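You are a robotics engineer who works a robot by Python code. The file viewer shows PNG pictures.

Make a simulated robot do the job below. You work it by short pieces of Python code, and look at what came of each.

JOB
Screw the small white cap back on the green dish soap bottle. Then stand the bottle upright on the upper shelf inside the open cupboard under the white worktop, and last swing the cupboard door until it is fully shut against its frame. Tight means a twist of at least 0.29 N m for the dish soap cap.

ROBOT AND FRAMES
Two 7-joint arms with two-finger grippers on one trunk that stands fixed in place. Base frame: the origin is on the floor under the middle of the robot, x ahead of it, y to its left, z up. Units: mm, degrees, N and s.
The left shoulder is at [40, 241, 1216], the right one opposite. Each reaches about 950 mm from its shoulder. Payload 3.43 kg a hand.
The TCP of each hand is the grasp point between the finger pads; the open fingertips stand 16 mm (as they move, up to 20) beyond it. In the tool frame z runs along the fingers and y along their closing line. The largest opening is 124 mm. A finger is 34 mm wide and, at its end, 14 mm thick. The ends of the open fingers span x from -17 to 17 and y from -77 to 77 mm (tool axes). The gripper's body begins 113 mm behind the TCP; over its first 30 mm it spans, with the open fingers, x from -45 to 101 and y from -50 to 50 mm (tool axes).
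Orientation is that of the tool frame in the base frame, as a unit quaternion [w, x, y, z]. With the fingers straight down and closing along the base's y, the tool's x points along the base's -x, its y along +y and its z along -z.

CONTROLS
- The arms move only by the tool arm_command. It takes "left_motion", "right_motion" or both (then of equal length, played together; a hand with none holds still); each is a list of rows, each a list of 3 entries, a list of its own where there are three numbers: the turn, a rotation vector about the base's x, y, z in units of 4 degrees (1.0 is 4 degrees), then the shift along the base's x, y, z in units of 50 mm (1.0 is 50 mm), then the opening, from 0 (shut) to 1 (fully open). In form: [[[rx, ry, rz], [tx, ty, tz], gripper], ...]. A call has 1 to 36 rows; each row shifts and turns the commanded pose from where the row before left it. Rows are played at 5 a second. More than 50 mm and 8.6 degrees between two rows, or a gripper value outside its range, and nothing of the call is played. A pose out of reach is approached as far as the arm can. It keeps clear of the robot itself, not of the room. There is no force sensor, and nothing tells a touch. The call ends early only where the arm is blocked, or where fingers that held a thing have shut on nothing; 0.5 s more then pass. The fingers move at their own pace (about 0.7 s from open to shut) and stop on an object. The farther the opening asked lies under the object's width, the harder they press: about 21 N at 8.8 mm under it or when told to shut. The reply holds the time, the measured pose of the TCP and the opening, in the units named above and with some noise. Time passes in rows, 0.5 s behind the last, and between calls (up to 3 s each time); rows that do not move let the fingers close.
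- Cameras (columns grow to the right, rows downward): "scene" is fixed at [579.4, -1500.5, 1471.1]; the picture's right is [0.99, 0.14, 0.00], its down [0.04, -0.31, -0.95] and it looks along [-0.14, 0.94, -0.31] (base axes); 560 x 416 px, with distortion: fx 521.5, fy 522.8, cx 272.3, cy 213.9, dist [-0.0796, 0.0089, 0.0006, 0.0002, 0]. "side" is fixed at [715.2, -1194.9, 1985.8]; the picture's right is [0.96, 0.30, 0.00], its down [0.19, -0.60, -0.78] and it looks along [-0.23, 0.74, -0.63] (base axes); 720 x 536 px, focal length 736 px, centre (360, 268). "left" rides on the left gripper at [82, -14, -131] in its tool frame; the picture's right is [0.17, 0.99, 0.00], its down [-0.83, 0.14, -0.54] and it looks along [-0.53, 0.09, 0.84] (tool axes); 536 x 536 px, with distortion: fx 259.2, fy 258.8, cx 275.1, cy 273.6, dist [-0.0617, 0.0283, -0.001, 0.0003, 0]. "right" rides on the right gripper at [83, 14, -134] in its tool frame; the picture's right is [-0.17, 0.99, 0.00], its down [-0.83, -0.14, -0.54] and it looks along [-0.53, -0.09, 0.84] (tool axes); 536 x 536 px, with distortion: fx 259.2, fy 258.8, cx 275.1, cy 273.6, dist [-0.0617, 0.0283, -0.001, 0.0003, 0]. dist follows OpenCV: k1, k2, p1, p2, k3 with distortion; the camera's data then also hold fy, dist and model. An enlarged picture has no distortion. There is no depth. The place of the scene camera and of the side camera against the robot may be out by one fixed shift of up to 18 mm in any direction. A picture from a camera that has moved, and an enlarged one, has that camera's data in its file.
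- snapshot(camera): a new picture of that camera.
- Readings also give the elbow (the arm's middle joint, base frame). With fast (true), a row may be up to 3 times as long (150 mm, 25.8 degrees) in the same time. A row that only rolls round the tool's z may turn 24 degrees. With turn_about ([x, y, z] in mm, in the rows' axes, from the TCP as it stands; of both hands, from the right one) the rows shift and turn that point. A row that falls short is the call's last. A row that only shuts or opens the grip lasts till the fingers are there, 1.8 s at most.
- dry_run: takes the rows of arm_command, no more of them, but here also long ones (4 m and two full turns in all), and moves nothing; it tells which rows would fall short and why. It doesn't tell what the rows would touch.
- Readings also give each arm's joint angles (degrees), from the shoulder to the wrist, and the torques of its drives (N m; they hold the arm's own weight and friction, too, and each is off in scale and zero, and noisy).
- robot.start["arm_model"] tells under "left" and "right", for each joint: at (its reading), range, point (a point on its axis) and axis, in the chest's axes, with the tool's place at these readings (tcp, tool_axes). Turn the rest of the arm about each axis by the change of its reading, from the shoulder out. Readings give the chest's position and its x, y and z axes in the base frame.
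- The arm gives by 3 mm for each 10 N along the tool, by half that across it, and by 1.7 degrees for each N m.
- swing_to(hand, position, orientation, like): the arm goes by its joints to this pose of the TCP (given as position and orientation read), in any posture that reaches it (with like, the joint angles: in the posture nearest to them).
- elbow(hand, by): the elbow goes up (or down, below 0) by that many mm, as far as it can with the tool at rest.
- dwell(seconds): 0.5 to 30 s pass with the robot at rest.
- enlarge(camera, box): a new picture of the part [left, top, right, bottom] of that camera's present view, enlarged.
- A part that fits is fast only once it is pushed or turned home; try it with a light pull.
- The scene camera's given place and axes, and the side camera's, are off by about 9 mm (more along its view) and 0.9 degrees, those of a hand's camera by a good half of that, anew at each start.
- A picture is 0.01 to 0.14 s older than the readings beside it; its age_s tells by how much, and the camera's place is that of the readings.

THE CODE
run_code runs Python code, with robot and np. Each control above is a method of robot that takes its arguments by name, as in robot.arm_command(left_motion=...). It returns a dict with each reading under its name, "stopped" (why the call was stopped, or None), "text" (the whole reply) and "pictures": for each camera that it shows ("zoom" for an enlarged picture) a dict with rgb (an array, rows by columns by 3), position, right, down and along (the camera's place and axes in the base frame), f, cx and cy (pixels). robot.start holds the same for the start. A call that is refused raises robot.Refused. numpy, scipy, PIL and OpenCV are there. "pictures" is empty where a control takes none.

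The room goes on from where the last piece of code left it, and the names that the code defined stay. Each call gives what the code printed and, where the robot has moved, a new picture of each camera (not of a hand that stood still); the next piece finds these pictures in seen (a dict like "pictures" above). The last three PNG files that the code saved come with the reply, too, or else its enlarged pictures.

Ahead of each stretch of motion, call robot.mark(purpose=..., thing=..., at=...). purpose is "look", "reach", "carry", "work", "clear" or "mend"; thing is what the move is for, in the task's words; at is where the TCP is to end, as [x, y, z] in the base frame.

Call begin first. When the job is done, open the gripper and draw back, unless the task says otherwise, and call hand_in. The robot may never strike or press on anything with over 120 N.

Request:
begin()

```text
The code runs in /workdir/runs/start0.
time: 0.0
left_position: [314.6, 130.6, 1316.5]
left_orientation: [-0.001, -0.013, 1.0, -0.001]
left_width: 124.0
left_joint angles: [134.7, 36.9, -81.4, 109.5, -94.4, 137.7, -147.3]
left_joint torques: [14.16, -1.33, 6.15, -5.93, 0.0, 0.12, -0.23]
left_elbow: [258.3, 436.6, 1435.0]
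right_position: [325.8, -94.5, 1304.8]
right_orientation: [0.0, -0.012, 1.0, 0.0]
right_width: 124.2
right_joint angles: [132.0, 31.4, -81.0, 107.5, -94.2, 133.6, -145.2]
right_joint torques: [13.88, 0.59, 8.26, -6.26, -0.13, 0.21, 0.29]
right_elbow: [278.4, -407.9, 1441.0]
chest position: [-0.1, -0.4, 1216.2]
chest axes: [[1.0, 0.0, 0.0], [0.0, 1.0, 0.0], [0.0, 0.0, 1.0]]
at 0 s; pictures: scene, right, left, side
```

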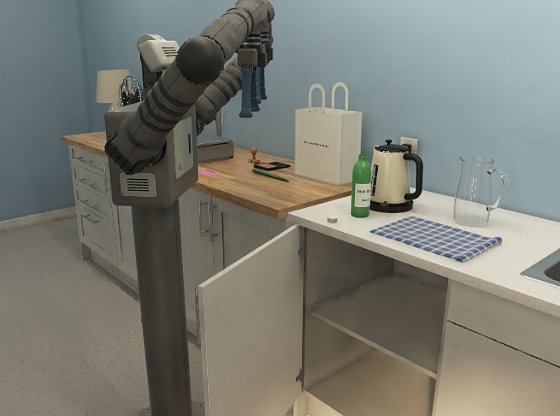

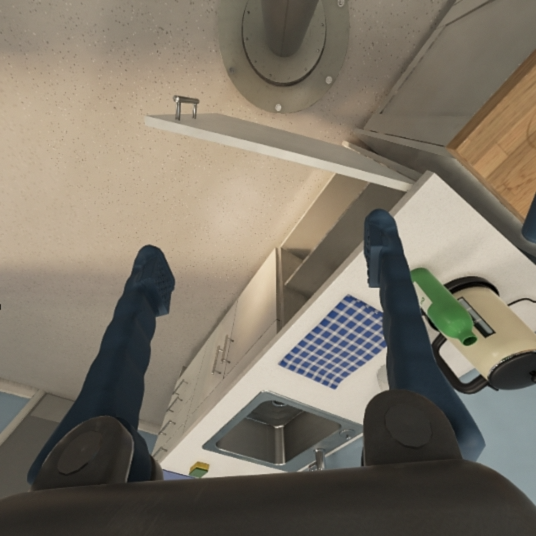

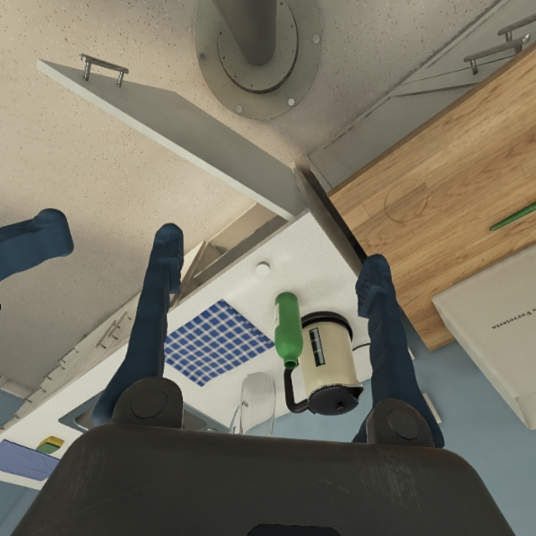

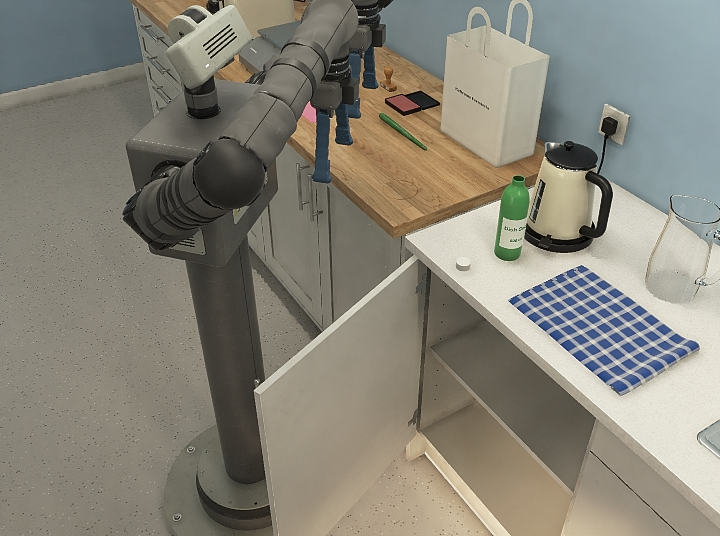

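```python
print(robot.start.keys())
print(robot.start['arm_model'])
for k,v in robot.start['pictures'].items():
    print(k,{a:(b if a!='rgb' else b.shape) for a,b in v.items()})
r=robot.enlarge(camera='side',box=[430,150,630,300])
print(r.keys(), r['text'])
z1=r['pictures']['zoom']
print({a:(b if a!='rgb' else b.shape) for a,b in z1.items()})
r=robot.enlarge(camera='scene',box=[300,130,440,240])
z2=r['pictures']['zoom']
r=robot.enlarge(camera='left',box=[230,240,380,390])
z3=r['pictures']['zoom']
```

```text
dict_keys(['stopped', 'text', 'time', 'left_position', 'left_orientation', 'left_width', 'left_joint angles', 'left_joint torques', 'left_elbow', 'right_position', 'right_orientation', 'right_width', 'right_joint angles', 'right_joint torques', 'right_elbow', 'chest position', 'chest axes', 'pictures', 'arm_model'])
{'left': {'at': [134.75, 36.93, -81.43, 109.52, -94.36, 137.66, -147.34], 'range': [[-66.0, 170.0], [-23.0, 147.0], [-147.0, 147.0], [2.0, 144.0], [-164.0, 164.0], [-164.0, 164.0], [-172.0, 172.0]], 'point': [[40.0, 168.3, 0.0], [40.0, 241.2, 0.0], [102.4, 307.3, 61.8], [257.8, 436.6, 222.5], [289.5, 345.4, 277.1], [314.2, 131.4, 346.3], [314.1, 131.3, 291.3]], 'axis': [[0.0, -1.0, 0.0], [-0.704, 0.0, 0.7102], [-0.5677, -0.6009, -0.5627], [0.7597, -0.1191, -0.6393], [-0.1091, 0.9458, -0.3059], [0.4489, 0.7418, 0.4982], [0.0009, 0.002, 1.0]], 'slides': [False, False, False, False, False, False, False], 'tcp': [313.9, 130.9, 101.3], 'tool_axes': [[-0.9997, -0.0257, 0.001], [-0.0257, 0.9997, -0.002], [-0.0009, -0.002, -1.0]]}, 'right': {'at': [132.05, 31.45, -81.01, 107.52, -94.22, 133.63, -145.18], 'range': [[-66.0, 170.0], [-23.0, 147.0], [-147.0, 147.0], [2.0, 144.0], [-164.0, 164.0], [-164.0, 164.0], [-172.0, 172.0]], 'point': [[40.0, -168.4, 0.0], [40.0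, -241.3, 0.0], [109.6, -298.6, 62.8], [280.7, -406.0, 223.7], [310.1, -311.4, 273.6], [327.0, -94.0, 334.1], [327.0, -94.0, 279.1]], 'axis': [[0.0, -1.0, 0.0], [0.6697, 0.0, -0.7426], [0.6335, -0.5217, 0.5714], [-0.7221, -0.1333, 0.6789], [0.0745, 0.9606, 0.2678], [-0.5108, 0.6996, -0.4997], [-0.0001, 0.0006, -1.0]], 'slides': [False, False, False, False, False, False, False], 'tcp': [327.0, -93.9, 89.1], 'tool_axes': [[-0.9997, -0.0231, 0.0001], [-0.0231, 0.9997, 0.0006], [-0.0001, 0.0006, -1.0]]}}
scene {'position': array([  579.4, -1500.5,  1471.1]), 'right': array([0.9897, 0.1433, 0.    ]), 'down': array([ 0.0447, -0.3084, -0.9502]), 'along': array([-0.1362,  0.9404, -0.3116]), 'f': 521.5, 'cx': 272.3, 'cy': 213.9, 'fy': 522.8, 'dist': array([-0.0796,  0.0089,  0.0006,  0.0002,  0.    ]), 'model': 'radial', 'age_s': 0.024, 'rgb': (416, 560, 3)}
right {'position': array([ 244.3,  -82.5, 1437.3]), 'right': array([0.1431, 0.9897, 0.001 ]), 'down': array([ 0.8334, -0.1211,  0.5393]), 'along': array([ 0.5338, -0.0764, -0.8422]), 'f': 259.2, 'cx': 275.1, 'cy': 273.6, 'fy': 258.8, 'dist': array([-0.0617,  0.0283, -0.001 ,  0.0003,  0.    ]), 'model': 'radial', 'age_s': 0.053, 'rgb': (536, 536, 3)}
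left {'position': array([ 232.9,  115. , 1448.1]), 'right': array([-0.1917,  0.9815, -0.0034]), 'down': array([0.8267, 0.1633, 0.5385]), 'along': array([ 0.5291,  0.1003, -0.8426]), 'f': 259.2, 'cx': 275.1, 'cy': 273.6, 'fy': 258.8, 'dist': array([-0.0617,  0.0283, -0.001 ,  0.0003,  0.    ]), 'model': 'radial', 'age_s': 0.043, 'rgb': (536, 536, 3)}
side {'position': array([  715.2, -1194.9,  1985.8]), 'right': array([0.9553, 0.2957, 0.    ]), 'down': array([ 0.1852, -0.5985, -0.7794]), 'along': array([-0.2305,  0.7446, -0.6265]), 'f': 736.3, 'cx': 360.0, 'cy': 268.0, 'age_s': 0.029, 'rgb': (536, 720, 3)}
dict_keys(['stopped', 'text', '3.57 times; it has an f, cx and cy of its own', 'pictures']) 3.57 times; it has an f, cx and cy of its own
{'position': array([  715.2, -1194.9,  1985.8]), 'right': array([0.9553, 0.2957, 0.    ]), 'down': array([ 0.1852, -0.5985, -0.7794]), 'along': array([-0.2305,  0.7446, -0.6265]), 'f': 2631.1, 'cx': -247.5, 'cy': 421.7, 'age_s': 0.029, 'rgb': (536, 720, 3)}
at 0 s; pictures: 002_zoom.png, 003_zoom.png, 004_zoom.png
```

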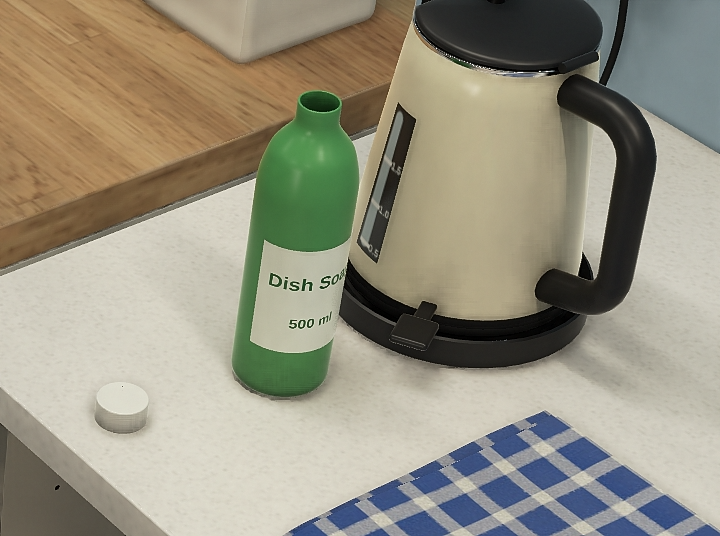

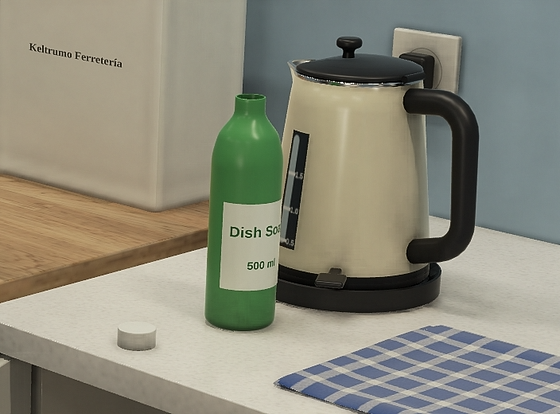

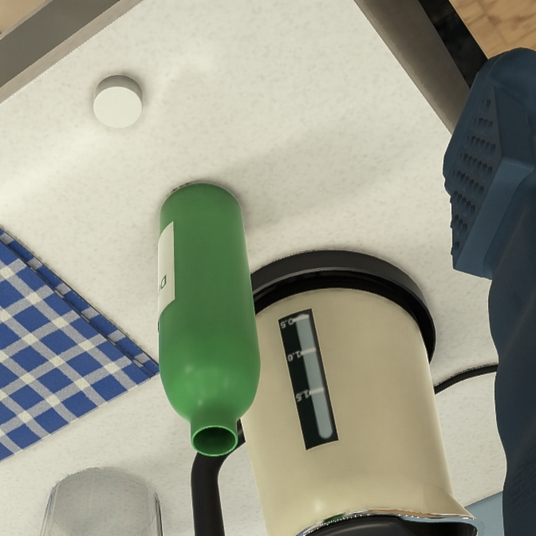

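```python
import cv2
from PIL import Image, ImageDraw
from scipy.spatial.transform import Rotation as Rot
np.set_printoptions(precision=2,suppress=True,linewidth=160)
def ray(c,u,v):
    fy=c.get('fy',c['f'])
    if c.get('dist') is not None:
        K=np.array([[c['f'],0,c['cx']],[0,fy,c['cy']],[0,0,1]])
        p=cv2.undistortPointsIter(np.array([[[u,v]]],float),K,np.array(c['dist'],float),None,None,(cv2.TERM_CRITERIA_COUNT|cv2.TERM_CRITERIA_EPS,100,1e-9))[0,0]
    else: p=[(u-c['cx'])/c['f'],(v-c['cy'])/fy]
    d=np.array(c['right'])*p[0]+np.array(c['down'])*p[1]+np.array(c['along'])
    return np.array(c['position'],float),d/np.linalg.norm(d)
def proj(c,P):
    P=np.atleast_2d(P).astype(float)-np.array(c['position'])
    Q=np.stack([P@np.array(c['right']),P@np.array(c['down']),P@np.array(c['along'])],1)
    fy=c.get('fy',c['f'])
    K=np.array([[c['f'],0,c['cx']],[0,fy,c['cy']],[0,0,1]])
    d=np.array(c['dist'],float) if c.get('dist') is not None else np.zeros(5)
    return cv2.projectPoints(Q,np.zeros(3),np.zeros(3),K,d)[0][:,0]
def tri(*obs):
    A=np.zeros((3,3));b=np.zeros(3);rs=[]
    for c,u,v in obs:
        o,d=ray(c,u,v);M=np.eye(3)-np.outer(d,d);A+=M;b+=M@o;rs.append((o,M))
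    P=np.linalg.solve(A,b)
    return P,np.array([np.linalg.norm(M@(P-o)) for o,M in rs])
def onz(c,u,v,z):
    o,d=ray(c,u,v);return o+d*(z-o[2])/d[2]
def zoom(cam,box):
    return robot.enlarge(camera=cam,box=[int(x) for x in box])['pictures']['zoom']
S=robot.start['pictures']
z4=zoom('right',[390,250,500,360])
print('cap top',tri((z1,122,397),(z2,137,329),(z3,118,107)))
print('mouth',tri((z1,319.5,101),(z2,250.5,97),(z3,215,440)))
print('mouth',tri((S['right'],468,341),(z3,215,440)))
print('corner',tri((S['side'],406,236),(S['scene'],288,213),(S['right'],431,171)))
print('door tip',tri((S['side'],256,390),(S['scene'],198,286),(S['right'],145,119),(S['left'],38,63)))
```

```text
cap top (array([547.88, 147.31, 929.85]), array([4.99, 9.21, 5.85]))
mouth (array([ 636.13,  225.25, 1122.73]), array([6.3 , 6.08, 2.23]))
mouth (array([ 662.04,  229.93, 1102.2 ]), array([0.28, 0.28]))
corner (array([388.78, 213.16, 914.06]), array([12.69,  5.17,  7.97]))
door tip (array([ 225.81, -318.31,  878.71]), array([ 6.15, 11.97,  9.56, 17.87]))
at 0 s; pictures: 005_zoom.png
```

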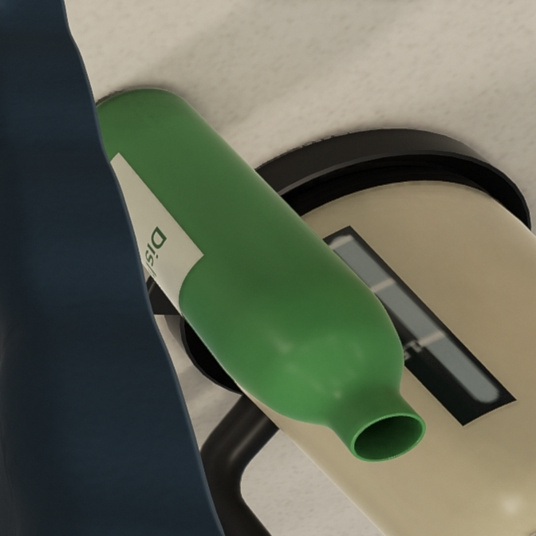

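```python
a1=zoom('side',[380,220,660,430])
a2=zoom('scene',[270,190,470,340])
a3=zoom('scene',[170,216,450,416])
```

```text
at 0 s; pictures: 006_zoom.png, 007_zoom.png, 008_zoom.png
```

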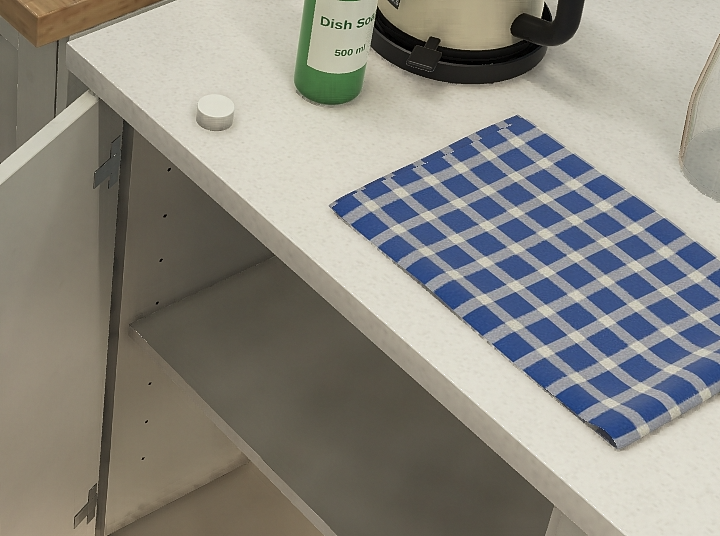

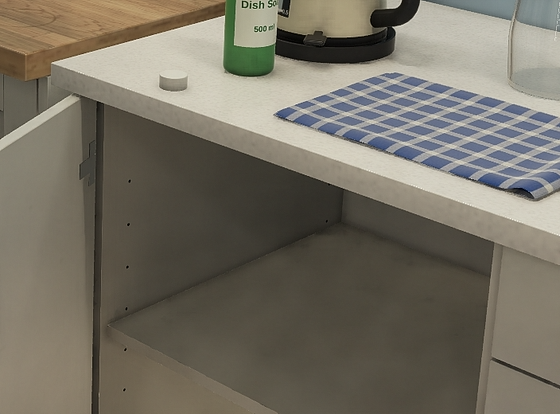

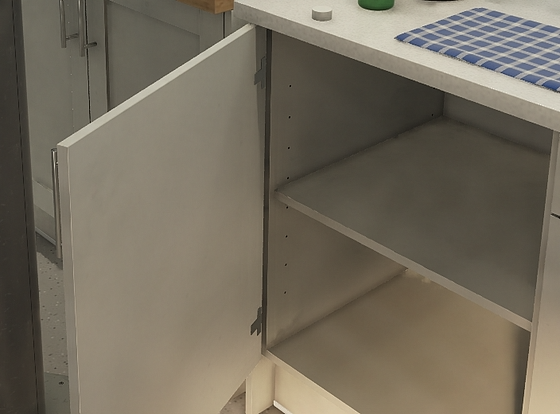

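```python
b1=zoom('side',[260,50,440,190])
b2=zoom('scene',[210,50,310,125])
b3=zoom('side',[230,330,510,536])
```

```text
at 0 s; pictures: 009_zoom.png, 010_zoom.png, 011_zoom.png
```

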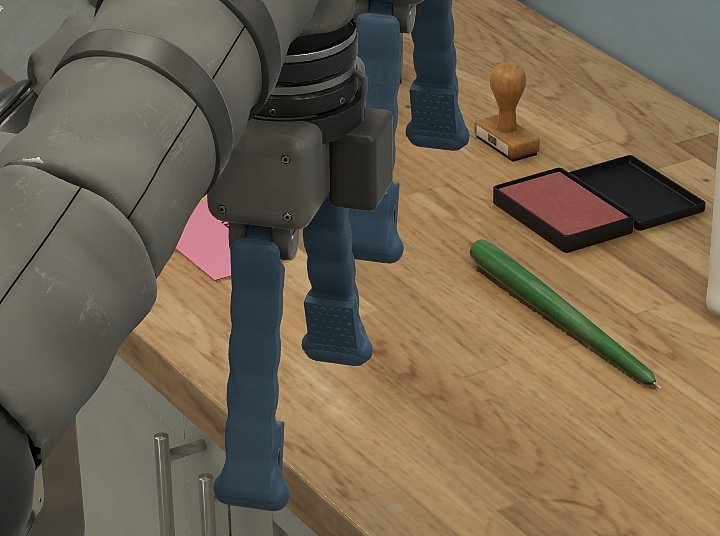

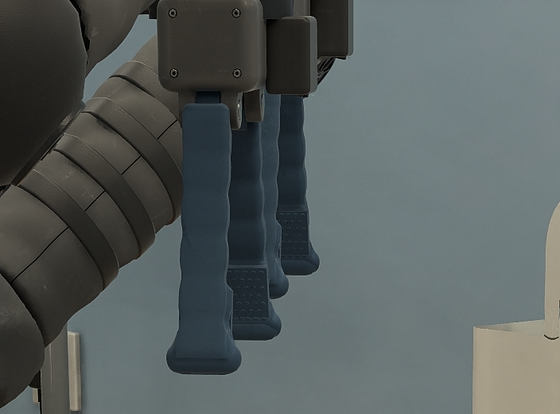

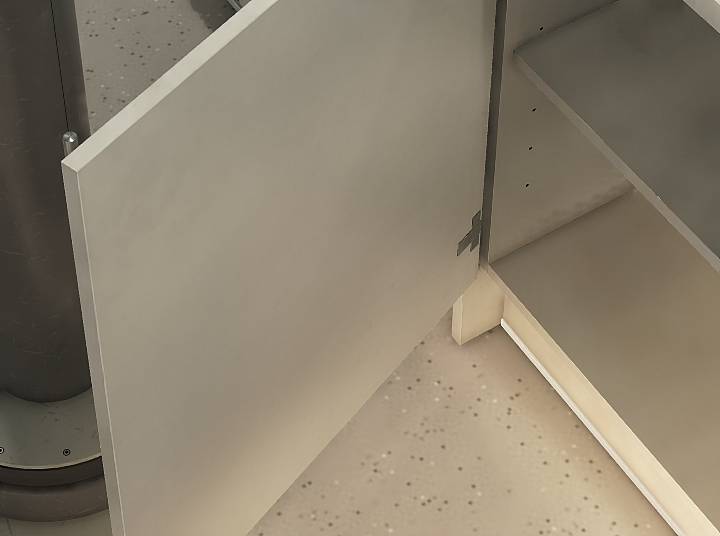

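```python
c1=zoom('left',[150,150,400,400])
c2=zoom('right',[250,140,510,400])
c3=zoom('left',[20,30,160,170])
```

```text
at 0 s; pictures: 012_zoom.png, 013_zoom.png, 014_zoom.png
```

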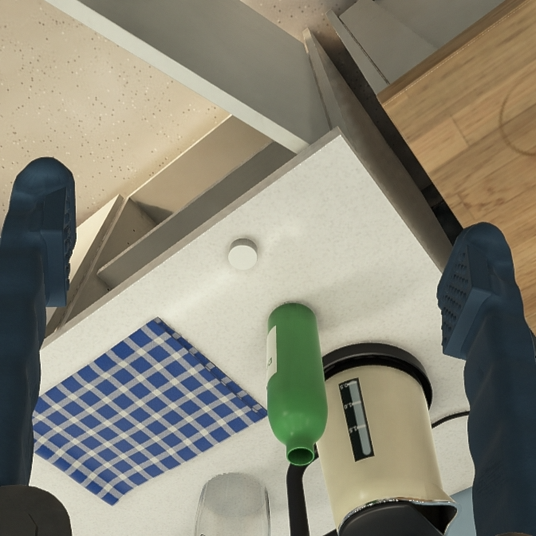

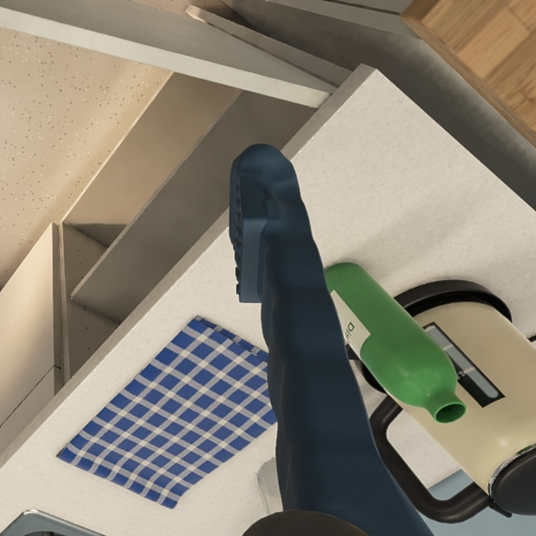

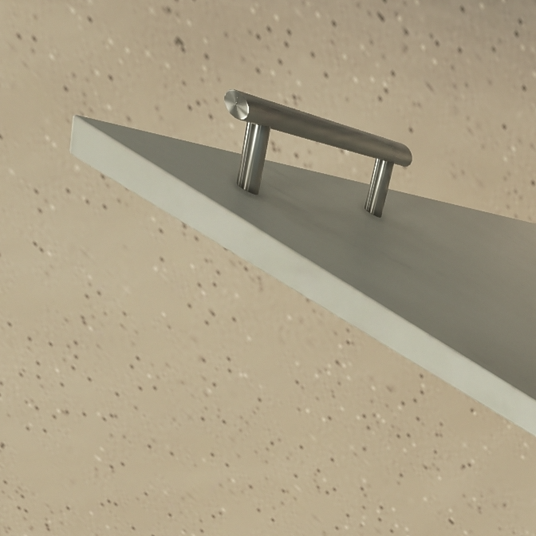

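```python
d1=zoom('right',[130,70,230,170])
d2=zoom('right',[200,0,370,170])
d3=zoom('left',[180,0,350,170])
```

```text
at 0 s; pictures: 015_zoom.png, 016_zoom.png, 017_zoom.png
```

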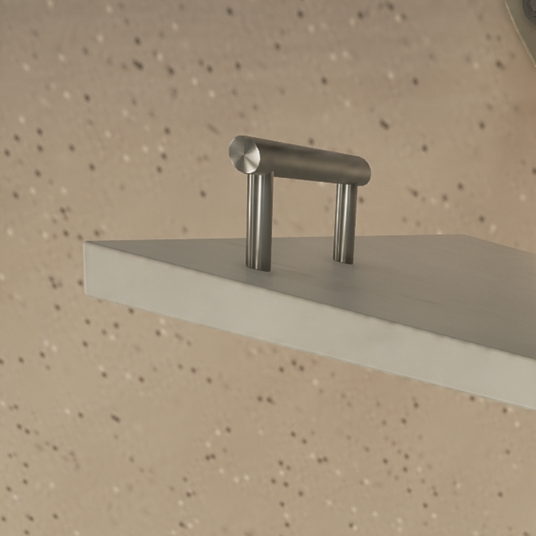

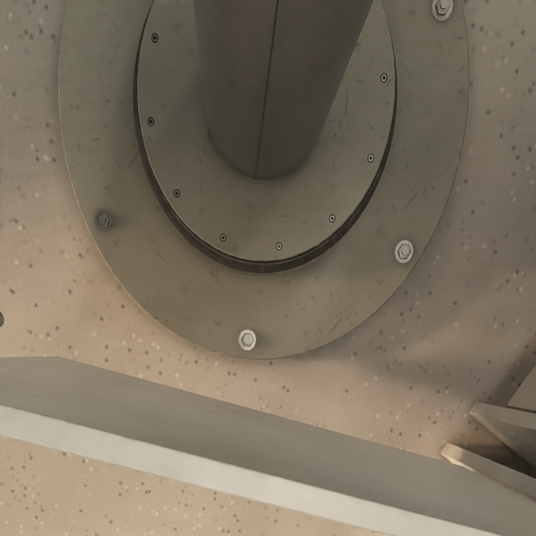

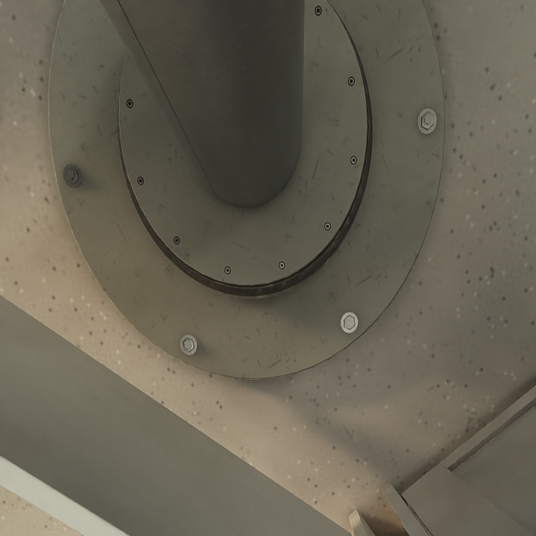

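```python
e1=zoom('side',[140,416,300,536])
e2=zoom('left',[320,150,536,366])
e3=zoom('side',[360,90,580,254])
```

```text
at 0 s; pictures: 018_zoom.png, 019_zoom.png, 020_zoom.png
```

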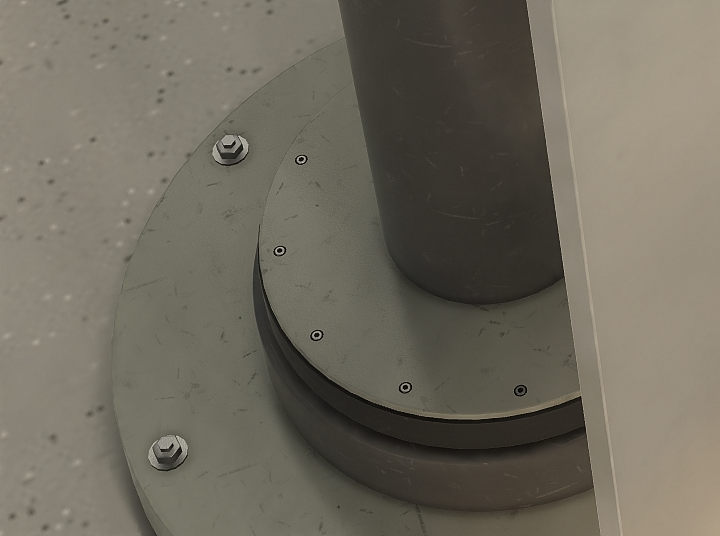

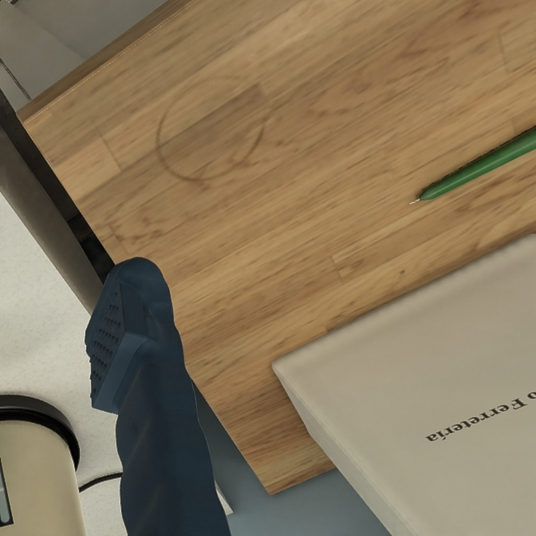

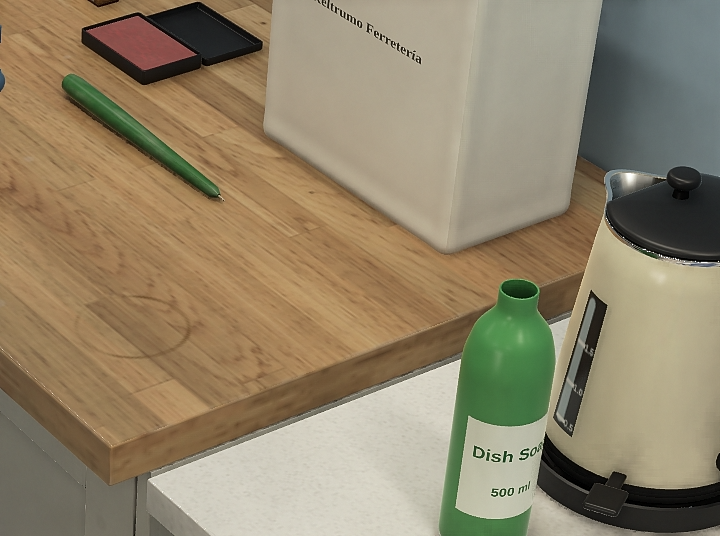

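```python
f1=zoom('scene',[170,260,270,335])
f2=zoom('scene',[230,140,360,236])
f3=zoom('scene',[400,220,560,400])
```

```text
at 0 s; pictures: 021_zoom.png, 022_zoom.png, 023_zoom.png
```

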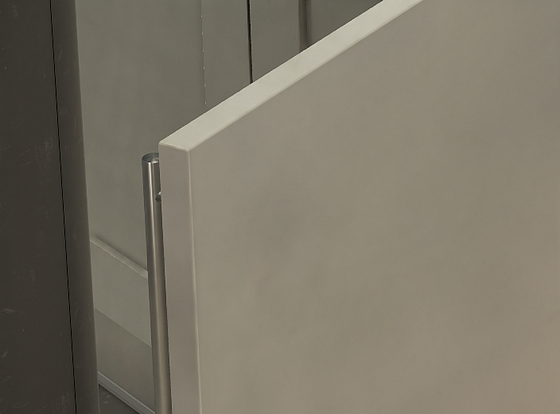

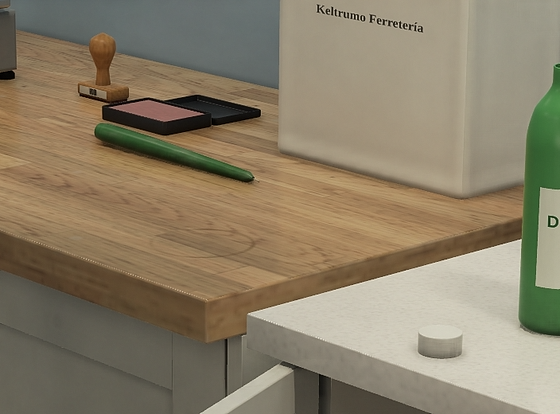

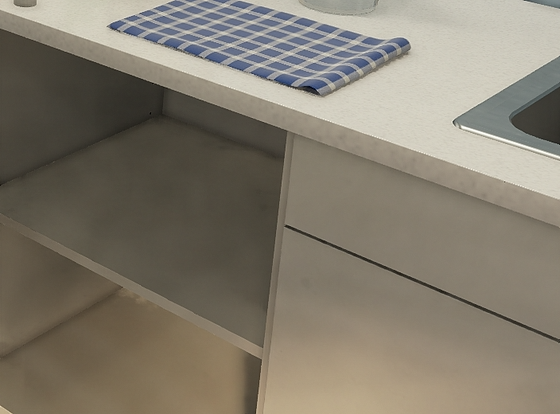

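```python
from scipy.optimize import least_squares
def Rq(q): return Rot.from_quat([q[1],q[2],q[3],q[0]]).as_matrix()
st=robot.start
for h in ['right','left']:
    R=Rq(st[h+'_orientation']);p=np.array(st[h+'_position'])
    for s in (-1,1):
        P=[p+R@np.array([0,s*yy,16]) for yy in (62,69.5,77)]
        print(h,s,proj(b1,P).round(0).tolist(),proj(b2,P).round(0).tolist())
for pr in [((247,340),(189,344)),((404,251),(349,322)),((104,220),(72,175)),((442,8),(427,121)),((279,246),(227.5,270.5)),((223,237),(176.5,240.5)),((176.5,193),(140.5,181)),((150.5,121.5),(129.5,104)),((332,218),(282,265)),((371,158),(327,226)),((384,77.5),(353.5,160))]:
    P,e=tri((d2,*pr[0]),(d3,*pr[1]));print(P,e,np.hypot(*P[:2]),np.degrees(np.arctan2(P[1],P[0])))
```

```text
right -1 [[260.0, 509.0], [255.0, 517.0], [250.0, 526.0]] [[229.0, 369.0], [226.0, 371.0], [224.0, 373.0]]
right 1 [[338.0, 379.0], [343.0, 372.0], [347.0, 365.0]] [[267.0, 337.0], [269.0, 335.0], [271.0, 333.0]]
left -1 [[384.0, 264.0], [380.0, 270.0], [376.0, 277.0]] [[283.0, 292.0], [281.0, 294.0], [279.0, 295.0]]
left 1 [[445.0, 163.0], [449.0, 157.0], [452.0, 151.0]] [[312.0, 270.0], [314.0, 269.0], [315.0, 268.0]]
[244.27 -62.57   4.53] [12.21 12.21] 252.15493143052973 -14.366380880781232
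[170.75 173.45  35.22] [11.71 11.71] 243.3949133324195 45.449640176026406
[  78.01 -241.37   36.92] [13.91 13.91] 253.66469676725683 -72.0889938666842
[-65.07 225.21  46.34] [11.48 11.48] 234.42567962672965 106.11615387554247
[147.65  -6.99 119.56] [12.82 12.82] 147.81262772814748 -2.7111786860763734
[127.98 -79.5  118.66] [13.38 13.38] 150.66723716558988 -31.84886221397785
[  75.51 -132.12  121.64] [13.83 13.83] 152.17640720954398 -60.25028200049015
[   4.63 -150.99  127.69] [14.21 14.21] 151.06053863908744 -88.24321945413598
[127.94  65.38 119.19] [12.24 12.24] 143.6741010748702 27.066790504850097
[ 77.2  116.91 134.87] [12.03 12.03] 140.09752811929457 56.563483345521156
[  6.06 136.07 136.46] [12.31 12.31] 136.20421049997034 87.44947489214469
at 0 s; pictures: none, as the robot has not moved
```

```python
for a in range(0,360,30):
    print(a,proj(e1,[147*np.cos(np.radians(a)),147*np.sin(np.radians(a)),120]).round(0))
for a in range(-12,348,60):
    print(a,proj(e1,[247*np.cos(np.radians(a)),247*np.sin(np.radians(a)),30]).round(0))
```

```text
0 [[701. 291.]]
30 [[712. 196.]]
60 [[668. 116.]]
90 [[582.  70.]]
120 [[475.  67.]]
150 [[373. 107.]]
180 [[300. 183.]]
210 [[277. 277.]]
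240 [[314. 365.]]
270 [[404. 419.]]
300 [[522. 423.]]
330 [[632. 375.]]
-12 [[813. 471.]]
48 [[823. 165.]]
108 [[542.  33.]]
168 [[229. 172.]]
228 [[168. 479.]]
288 [[471. 649.]]
at 0 s; pictures: none, as the robot has not moved
```

```python
def corr(c,p):
    # p: rotation (deg, camera axes), translation (mm, camera axes)
    M=np.stack([c['right'],c['down'],c['along']],1).astype(float)
    M2=M@Rot.from_rotvec(np.radians(p[:3])).as_matrix()
    o=dict(c);o['right'],o['down'],o['along']=M2.T
    o['position']=np.array(c['position'])+M@np.array(p[3:6])
    return o
names=['side','scene','left','right']
for c in (z1,a1,b1,b3,e1,e3): c['cam']='side'
for c in (z2,a2,a3,b2,f1,f2,f3): c['cam']='scene'
for c in (z3,c1,c3,d3,e2): c['cam']='left'
for c in (z4,c2,d1,d2): c['cam']='right'
for k in S: S[k]['cam']=k
pts={
'cap':[(z1,122,397),(z2,137,329),(z3,118,107)],
'mouth':[(z1,319.5,101),(z2,250.5,97),(z3,215,440),(z4,389,438)],
'corner':[(a1,67,42),(f2,248,313),(c1,341,134),(c2,376,69)],
'dto':[(b3,62,162),(f1,159,142),(c3,75,115),(d1,84,241)],
'dti':[(b3,77,171),(f1,189,150),(c3,71,153),(d1,85,294)],
'handle':[(b3,70,136),(f1,151,156),(c3,236,105),(d1,244,155)],
'pen':[(e3,223,200),(e2,411,203),(f2,258,181)],
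'wood':[(e3,111,448),(f2,207,302),(e2,21,123),(c2,419,22)],
'cloth':[(a1,331,206),(a2,275,114),(c1,157,318),(c2,197,316)],
'a':[(e3,419,60),(f2,420,29),(e2,431,438)],
'dhi':[(a1,98,99),(a2,80,99),(c2,318,107)],
}
screws=[(d2,279,246,0),(d3,227.5,270.5,0),(d2,223,237,-30),(d3,176.5,240.5,-30),(d2,176.5,193,-60),(d3,140.5,181,-60),(d2,150.5,121.5,-90),(d3,129.5,104,-90),(d2,332,218,30),(d3,282,265,30),(d2,371,158,60),(d3,327,226,60),(d2,384,77.5,90),(d3,353.5,160,90),(d2,155,38,-120),(d3,351,81,120),(d3,318,10.5,150),(e1,301,160,180),(e1,279.5,251,210),(e1,317,335,240),(e1,405,387,270),(e1,520,390,300)]
def tip(h,y,z=16):
    return np.array(st[h+'_position'])+Rq(st[h+'_orientation'])@np.array([0,y,z])
known=[(b1,251,506,tip('right',-74)),(b1,336,362,tip('right',64)),(b1,436,148,tip('left',64)),(b2,203,374,tip('right',-72)),(b2,249,339,tip('right',66)),(b2,292,274,tip('left',66))]
keys=list(pts)
def res(x,verbose=False):
    cp={n:x[6*i:6*i+6] for i,n in enumerate(names)}
    sh=x[24:27];r,h=x[27:29];P=x[29:].reshape(-1,3);out=[]
    def ob(c,u,v,X,sig,tag):
        cc=corr(c,cp[c['cam']]);uv=proj(cc,X)[0]
        dist=np.linalg.norm(X-cc['position'])
        e=(uv-[u,v])
        if verbose: print(tag,c['cam'],e.round(1))
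        out.extend(e/sig)
    for k,X in zip(keys,P):
        for c,u,v in pts[k]: ob(c,u,v,X,1.5,k)
    for c,u,v,a in screws: ob(c,u,v,np.array([r*np.cos(np.radians(a)),r*np.sin(np.radians(a)),h]),1.5,'screw')
    for c,u,v,X in known: ob(c,u,v,X,4,'tip')
    for n in names:
        M=np.stack([S[n]['right'],S[n]['down'],S[n]['along']],1)
        if n in('side','scene'):
            out.extend(cp[n][:3]/0.6);out.extend((M@cp[n][3:]-sh)/7)
        else:
            out.extend(cp[n][:3]/0.4);out.extend(cp[n][3:]/3)
    out.extend(sh/9)
    return np.array(out)
x0=np.concatenate([np.zeros(27),[147,120],np.concatenate([tri(*pts[k])[0] for k in keys])])
sol=least_squares(res,x0)
res(sol.x,True)
CP={n:sol.x[6*i:6*i+6] for i,n in enumerate(names)}
print(CP,sol.x[24:29],sol.cost)
cov=np.linalg.inv(sol.jac.T@sol.jac);sd=np.sqrt(np.diag(cov))
PT={}
for i,k in enumerate(keys): PT[k]=sol.x[29+3*i:32+3*i];print(k,PT[k],sd[29+3*i:32+3*i])
```

```text
cap side [0.3 0.8]
cap scene [-0.6 -0.9]
cap left [0.2 0.1]
mouth side [-0.1 -0.3]
mouth scene [-0.5  0.5]
mouth left [0.5 0.7]
mouth right [-0.4 -0.1]
corner side [-0.1 -0. ]
corner scene [-0.7  0.4]
corner left [-0.3  0.4]
corner right [0.6 0.6]
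dto side [-0.5 -0.7]
dto scene [-0.2  0.4]
dto left [-0.3 -0.1]
dto right [0.4 0.4]
dti side [0.2 0.4]
dti scene [-1.3 -0.2]
dti left [-0.5  0.3]
dti right [0.8 0.4]
handle side [-0.2  0.1]
handle scene [2.5 0.3]
handle left [-0.3 -0.8]
handle right [-0.1 -0.7]
pen side [ 0.5 -0.1]
pen left [-0.1 -0.7]
pen scene [ 0.2 -0.3]
wood side [-0.   0.4]
wood scene [-0.  -0.1]
wood left [-0.2 -0.1]
wood right [0.5 0.1]
cloth side [ 0.  -0.5]
cloth scene [-0.7  1.1]
cloth left [0.  0.4]
cloth right [-0.1  0.7]
a side [-0.6 -0.1]
a scene [0.7 0.1]
a left [ 0. -0.]
dhi side [0.1 0.4]
dhi scene [-0.3 -0.3]
dhi right [0.2 0.1]
screw right [-0.2 -0.1]
screw left [ 0.4 -0.2]
screw right [-0.1  0.2]
screw left [0.4 0.1]
screw right [-0.1  0.1]
screw left [0.3 0.2]
screw right [ 0.1 -0.1]
screw left [0.4 0.1]
screw right [-0.1 -0.1]
screw left [0.1 0.1]
screw right [-0.6 -0.2]
screw left [ 0.6 -0. ]
screw right [-0.6 -0.1]
screw left [ 0.1 -0.2]
screw right [-0.4 -0.3]
screw left [0.2 0. ]
screw left [-0.1  0.2]
screw side [-0.1 -0.5]
screw side [ 0.  -0.2]
screw side [-0.3  0.1]
screw side [0.3 0.3]
screw side [0.3 0.1]
tip side [-1.   0.7]
tip side [-1.2  0.2]
tip side [ 2.9 -1.2]
tip scene [ 2.1 -2.7]
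tip scene [-1.3 -2. ]
tip scene [ 1.1 -1.3]
{'side': array([ 0.  ,  0.27,  0.45, -6.25,  7.75,  0.4 ]), 'scene': array([0.3 , 0.31, 0.16, 1.56, 7.38, 1.  ]), 'left': array([  0.46,  -0.04,   0.47,   0.32,   0.93, -12.45]), 'right': array([ 0.07,  0.36, -0.07,  6.25,  2.94,  5.98])} [ -1.11  -2.8   -5.23 142.51 142.33] 23.06384989555654
cap [552.53 145.91 925.11] [2.04 1.87 2.28]
mouth [ 643.86  224.43 1118.8 ] [2.24 2.19 1.52]
corner [395.32 222.68 909.44] [1.51 2.12 2.73]
dto [ 221.41 -316.42  874.58] [0.99 1.77 2.56]
dti [ 237.11 -322.64  874.76] [1.02 1.79 2.54]
handle [ 201.74 -261.64  839.62] [0.92 1.55 2.78]
pen [360.44 636.27 914.6 ] [1.85 5.17 3.98]
wood [358.18 254.86 907.71] [1.37 2.18 2.8 ]
cloth [670.68  53.58 911.94] [2.63 1.93 2.3 ]
a [ 515.35  641.16 1068.62] [2.23 5.18 2.93]
dhi [435.7  188.33 874.24] [1.78 2.47 3.1 ]
at 0 s; pictures: none, as the robot has not moved
```

```python
def C(c,cam=None): return corr(c,CP[cam or c['cam']])
ZT=908.5
print('edge')
E=[onz(C(a1),67,42,ZT),onz(C(a1),626,535,ZT),onz(C(c2),0,467,ZT),onz(C(c1),45,347,ZT),onz(C(f3),559,199,ZT)]
for e in E: print(e,np.degrees(np.arctan2(*(e-E[0])[[1,0]])))
print('side edge',[ (onz(C(c),u,v,ZT),np.degrees(np.arctan2(*(onz(C(c),u,v,ZT)-E[0])[[1,0]]))) for c,u,v in [(c2,535,211),(c1,442,272),(e3,461,359)]])
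print('shelf left front top',tri((C(a1),133,325),(C(a2),109,324),(C(b3),516,51)))
print('shelf right front top',tri((C(c2),73,299),(C(c1),99,275)))
print('bottom left front',tri((C(b3),488,264),(C(a3),267,348)))
def wid(c,u1,v1,u2,v2,P):
    o,da=ray(C(c),u1,v1);o,db=ray(C(c),u2,v2)
    return np.arccos(da@db)*np.linalg.norm(P-o)
print('cap w',wid(z1,96,395,149,400,PT['cap']),wid(z2,117.5,329,156.5,329,PT['cap']),wid(z3,93,107,143,107,PT['cap']))
print('neck w',wid(z1,298,100,341.5,103,PT['mouth']),wid(z2,235,97,266.5,97,PT['mouth']),wid(z3,191.5,441,238.5,439,PT['mouth']))
def radial(c,u,v,ax):
    o,d=ray(C(c),u,v);t=((ax[:2]-o[:2])@d[:2])/(d[:2]@d[:2]);P=o+t*d
    return round(float(np.cross(d[:2]/np.linalg.norm(d[:2]),P[:2]-ax[:2])),1),round(P[2],1)
m=PT['mouth']
for c,l in [(z2,[(205,310),(275,312),(211,165),(283,165),(222,128),(276,128),(235,112),(266,112)]),(z1,[(233,360),(329,368),(256,185),(359,185)]),(z3,[(160,220),(244,220),(159,360),(260,350)]),(z4,[(200,117),(385,310),(182,310),(235,380)])]:
    print(c['cam'],[radial(c,u,v,m) for u,v in l])
print('kettle knob',tri((C(z2),349,41),(C(e3),684,176),(C(S['left']),341,408)))
print('kettle spout',tri((C(z2),289,62),(C(e3),606,174)))
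print('kettle handle',tri((C(z2),466,150),(C(z1),638,160)))
print('kettle switch',tri((C(z2),331,279),(C(z1),413,331)))
```

```text
edge
[395.08 224.03 908.5 ] 0.0
[ 920.76 -239.14  908.5 ] -41.382663099910694
[ 930.5  -251.53  908.5 ] -41.611160250868586
[748.95 -89.37 908.5 ] -41.52986650325907
[1096.25 -387.87  908.5 ] -41.11041529787226
side edge [(array([577.09, 430.39, 908.5 ]), np.float64(48.587825586493665)), (array([538.97, 386.98, 908.5 ]), np.float64(48.55550765200019)), (array([596.45, 452.36, 908.5 ]), np.float64(48.5905102531238))]
shelf left front top (array([476.28, 245.85, 528.98]), array([0.89, 0.7 , 0.3 ]))
shelf right front top (array([ 891.85, -114.93,  528.6 ]), array([0.69, 0.69]))
bottom left front (array([465.79, 233.69, 180.97]), array([0.9, 0.9]))
cap w 34.08835328891857 34.28968935146996 34.38759120531498
neck w 26.262975965641797 27.513856864177765 26.75144808271272
scene [(30.7, np.float64(919.6)), (-32.7, np.float64(921.1)), (31.4, np.float64(1056.3)), (-32.1, np.float64(1058.9)), (23.3, np.float64(1090.5)), (-24.1, np.float64(1092.2)), (12.5, np.float64(1105.3)), (-14.6, np.float64(1106.3))]
side [(30.1, np.float64(913.1)), (-32.5, np.float64(918.0)), (31.0, np.float64(1052.4)), (-31.9, np.float64(1062.4))]
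left [(-31.7, np.float64(918.3)), (31.5, np.float64(924.1)), (-32.3, np.float64(1058.2)), (31.4, np.float64(1054.1))]
right [(31.0, np.float64(928.6)), (30.1, np.float64(1072.2)), (-31.0, np.float64(1023.3)), (-31.1, np.float64(1067.4))]
kettle knob (array([ 737.06,  356.89, 1147.05]), array([1.56, 0.88, 2.38]))
kettle spout (array([ 684.87,  394.88, 1120.56]), array([0.46, 0.46]))
kettle handle (array([ 844.23,  309.94, 1058.23]), array([1.89, 1.89]))
kettle switch (array([725.34, 236.41, 950.62]), array([0.46, 0.46]))
at 0 s; pictures: none, as the robot has not moved
```

```python
AM=robot.start['arm_model'];CH=np.array([0,0,1216.])
def fk(h,q):
    m=AM[h];R=np.eye(3);t=np.zeros(3);ps=[];axs=[]
    for i in range(7):
        p=np.array(m['point'][i]);a=np.array(m['axis'][i]);a=a/np.linalg.norm(a)
        ps.append(R@p+t+CH);axs.append(R@a)
        Ri=Rot.from_rotvec(a*np.radians(q[i]-m['at'][i])).as_matrix()
        t=R@(p-Ri@p)+t;R=R@Ri
    return R@np.array(m['tcp'])+t+CH,R@np.array(m['tool_axes']).T,np.array(ps),np.array(axs)
for j4 in (2,10,20,30,40,60,144):
    q=np.array(AM['right']['at']);q[3]=j4
    p,R,ps,_=fk('right',q);print(j4,np.linalg.norm(ps[5]-ps[1]))
print(fk('right',np.zeros(7))[:3])
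ang=np.radians(-41.45);U=np.array([np.cos(ang),np.sin(ang),0]);N=np.array([-np.sin(ang),np.cos(ang),0]);O=np.array([395.2,223.8,0]);Z=np.array([0,0,1.])
def W(u,n,z): return O+u*U+n*N+z*Z
def K(P): P=np.array(P)-O;return np.array([P@U,P@N,P@Z]).T
def toolR(head,pitch,roll=0):
    # head: azimuth of fingers, pitch: below horizontal; camera below/behind
    h=np.radians(head);p=np.radians(pitch)
    z=np.array([np.cos(h)*np.cos(p),np.sin(h)*np.cos(p),-np.sin(p)]);y=np.array([-np.sin(h),np.cos(h),0]);x=np.cross(y,z)
    return np.stack([x,y,z],1)@Rot.from_rotvec([0,0,np.radians(roll)]).as_matrix()
SR=np.array([40,-241.3,1216.])
for gh in (120,135):
  for pitch in (25,30,35,40):
    for u in (200,260):
      for n in (130,150):
        P=W(u,n,529+gh);head=np.degrees(np.arctan2(*(P-SR)[[1,0]]))
        R=toolR(head,pitch);w=P-245*R[:,2];k=K(w)
        print(gh,pitch,u,n,'head',round(head),'wristdist',round(np.linalg.norm(w-SR)),'wrist',k.round(),'edge dist',round(np.hypot(k[1],k[2]-878)),'door',round((k[0]-(54-0.368*k[1]))*0.938))
```

```text
2 699.9312667908958
10 701.7430335810839
20 699.211471573692
30 691.3707323110358
40 678.280912096216
60 636.7951047443033
144 277.30286334442746
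(array([  40.06, -241.27,  272.05]), array([[-1.,  0., -0.],
       [ 0.,  1.,  0.],
       [ 0.,  0., -1.]]), array([[  40.  , -168.4 , 1216.  ],
       [  40.  , -241.3 , 1216.  ],
       [  40.01, -241.27, 1106.13],
       [  71.27, -241.25,  849.77],
       [  40.  , -241.28,  743.35],
       [  40.07, -241.31,  517.05],
       [  40.07, -241.27,  462.05]]))
120 25 200 130 head 36 wristdist 688 wrist [152. -87. 753.] edge dist 153 door 62
120 25 200 150 head 36 wristdist 703 wrist [153. -67. 753.] edge dist 142 door 70
120 25 260 130 head 32 wristdist 700 wrist [195. -82. 753.] edge dist 150 door 104
120 25 260 150 head 32 wristdist 714 wrist [197. -63. 753.] edge dist 140 door 112
120 30 200 130 head 36 wristdist 683 wrist [154. -77. 772.] edge dist 132 door 67
120 30 200 150 head 36 wristdist 698 wrist [155. -57. 772.] edge dist 121 door 75
120 30 260 130 head 32 wristdist 695 wrist [198. -73. 772.] edge dist 129 door 110
120 30 260 150 head 32 wristdist 710 wrist [199. -53. 772.] edge dist 119 door 118
120 35 200 130 head 36 wristdist 681 wrist [157. -66. 790.] edge dist 110 door 73
120 35 200 150 head 36 wristdist 696 wrist [158. -46. 790.] edge dist 100 door 81
120 35 260 130 head 32 wristdist 693 wrist [201. -62. 790.] edge dist 108 door 117
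120 35 260 150 head 32 wristdist 708 wrist [203. -42. 790.] edge dist 98 door 125
120 40 200 130 head 36 wristdist 680 wrist [159. -53. 806.] edge dist 89 door 80
120 40 200 150 head 36 wristdist 696 wrist [160. -33. 806.] edge dist 79 door 88
120 40 260 130 head 32 wristdist 693 wrist [205. -49. 806.] edge dist 87 door 125
120 40 260 150 head 32 wristdist 708 wrist [206. -30. 806.] edge dist 78 door 133
135 25 200 130 head 36 wristdist 678 wrist [152. -87. 768.] edge dist 140 door 62
135 25 200 150 head 36 wristdist 693 wrist [153. -67. 768.] edge dist 129 door 70
135 25 260 130 head 32 wristdist 690 wrist [195. -82. 768.] edge dist 138 door 104
135 25 260 150 head 32 wristdist 705 wrist [197. -63. 768.] edge dist 127 door 112
135 30 200 130 head 36 wristdist 674 wrist [154. -77. 786.] edge dist 120 door 67
135 30 200 150 head 36 wristdist 689 wrist [155. -57. 786.] edge dist 108 door 75
135 30 260 130 head 32 wristdist 685 wrist [198. -73. 786.] edge dist 117 door 110
135 30 260 150 head 32 wristdist 700 wrist [199. -53. 786.] edge dist 106 door 118
135 35 200 130 head 36 wristdist 671 wrist [157. -66. 805.] edge dist 99 door 73
135 35 200 150 head 36 wristdist 687 wrist [158. -46. 805.] edge dist 87 door 81
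135 35 260 130 head 32 wristdist 683 wrist [201. -62. 805.] edge dist 96 door 117
135 35 260 150 head 32 wristdist 699 wrist [203. -42. 805.] edge dist 85 door 125
135 40 200 130 head 36 wristdist 672 wrist [159. -53. 821.] edge dist 78 door 80
135 40 200 150 head 36 wristdist 687 wrist [160. -33. 821.] edge dist 66 door 88
135 40 260 130 head 32 wristdist 684 wrist [205. -49. 821.] edge dist 75 door 125
135 40 260 150 head 32 wristdist 700 wrist [206. -30. 821.] edge dist 64 door 133
at 0 s; pictures: none, as the robot has not moved
```

```python
g1=zoom('scene',[140,0,320,135])
g2=zoom('side',[200,0,440,190])
g3=zoom('left',[0,150,386,536])
```

```text
at 0 s; pictures: 024_zoom.png, 025_zoom.png, 026_zoom.png
```

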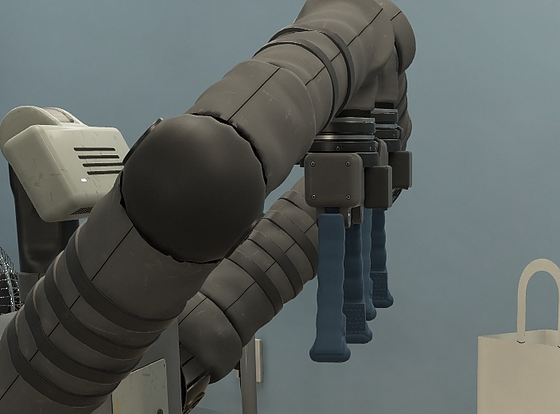

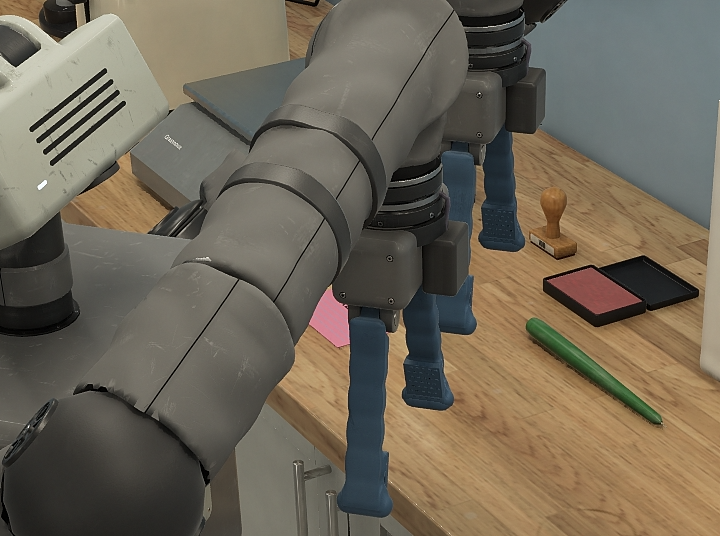

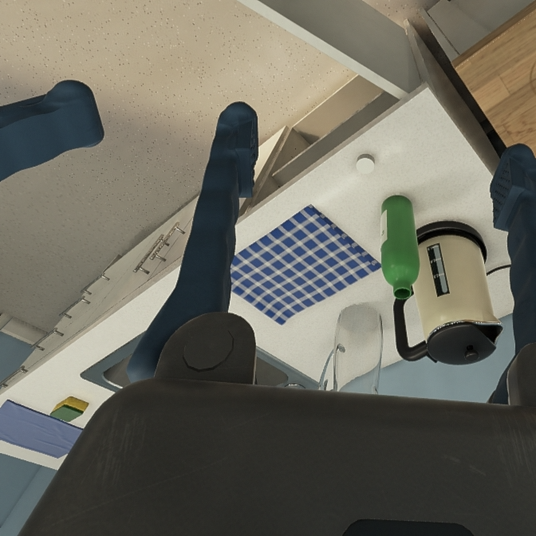

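```python
from scipy.spatial.transform import Slerp
last=dict(robot.start)
def pose(h,r=None):
    r=r or last
    return np.array(r[h+'_position'],float),Rq(r[h+'_orientation'])
def rows_from(p0,R0,seq):
    rows=[]
    for p,R,g in seq:
        rv=Rot.from_matrix(R@R0.T).as_rotvec(degrees=True)
        rows.append([(rv/4).tolist(),((np.array(p)-p0)/50).tolist(),float(g)]);p0,R0=np.array(p,float),R
    return rows
p0,R0=pose('right')
B=np.array([644.3,224.5,ZT])
seq=[(B+[-90,-70,190],toolR(37,30),1),(B+[0,0,132],toolR(37,30),1),(W(330,-120,1080),toolR(25,30),1),(W(360,-100,700),toolR(20,30),1),(W(280,135,529+132),toolR(31,30),1)]
r=robot.dry_run(right_motion=rows_from(p0,R0,seq));print(r)
seq[-1]=(W(300,190,529+132),toolR(31,30),1)
r=robot.dry_run(right_motion=rows_from(p0,R0,seq));print(r['text'])
print(np.linalg.norm(seq[-1][0]-245*seq[-1][1][:,2]-SR))
```

```text
{'stopped': None, 'text': 'right hand would fall short: row 3, 4, 5 (row 3: joint 5 at its end (1 is at the shoulder); short by 207.0 mm and 8.0 degrees; another posture of the arm reaches the last pose)', 'right hand would fall short': 'row 3, 4, 5 (row 3: joint 5 at its end (1 is at the shoulder); short by 207.0 mm and 8.0 degrees; another posture of the arm reaches the last pose)', 'pictures': {}}
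right hand would fall short: row 3, 4, 5 (row 3: joint 5 at its end (1 is at the shoulder); short by 207.0 mm and 8.0 degrees; no clear posture reaches the last pose from here)
742.5492543970058
at 0 s; pictures: scene, side
```

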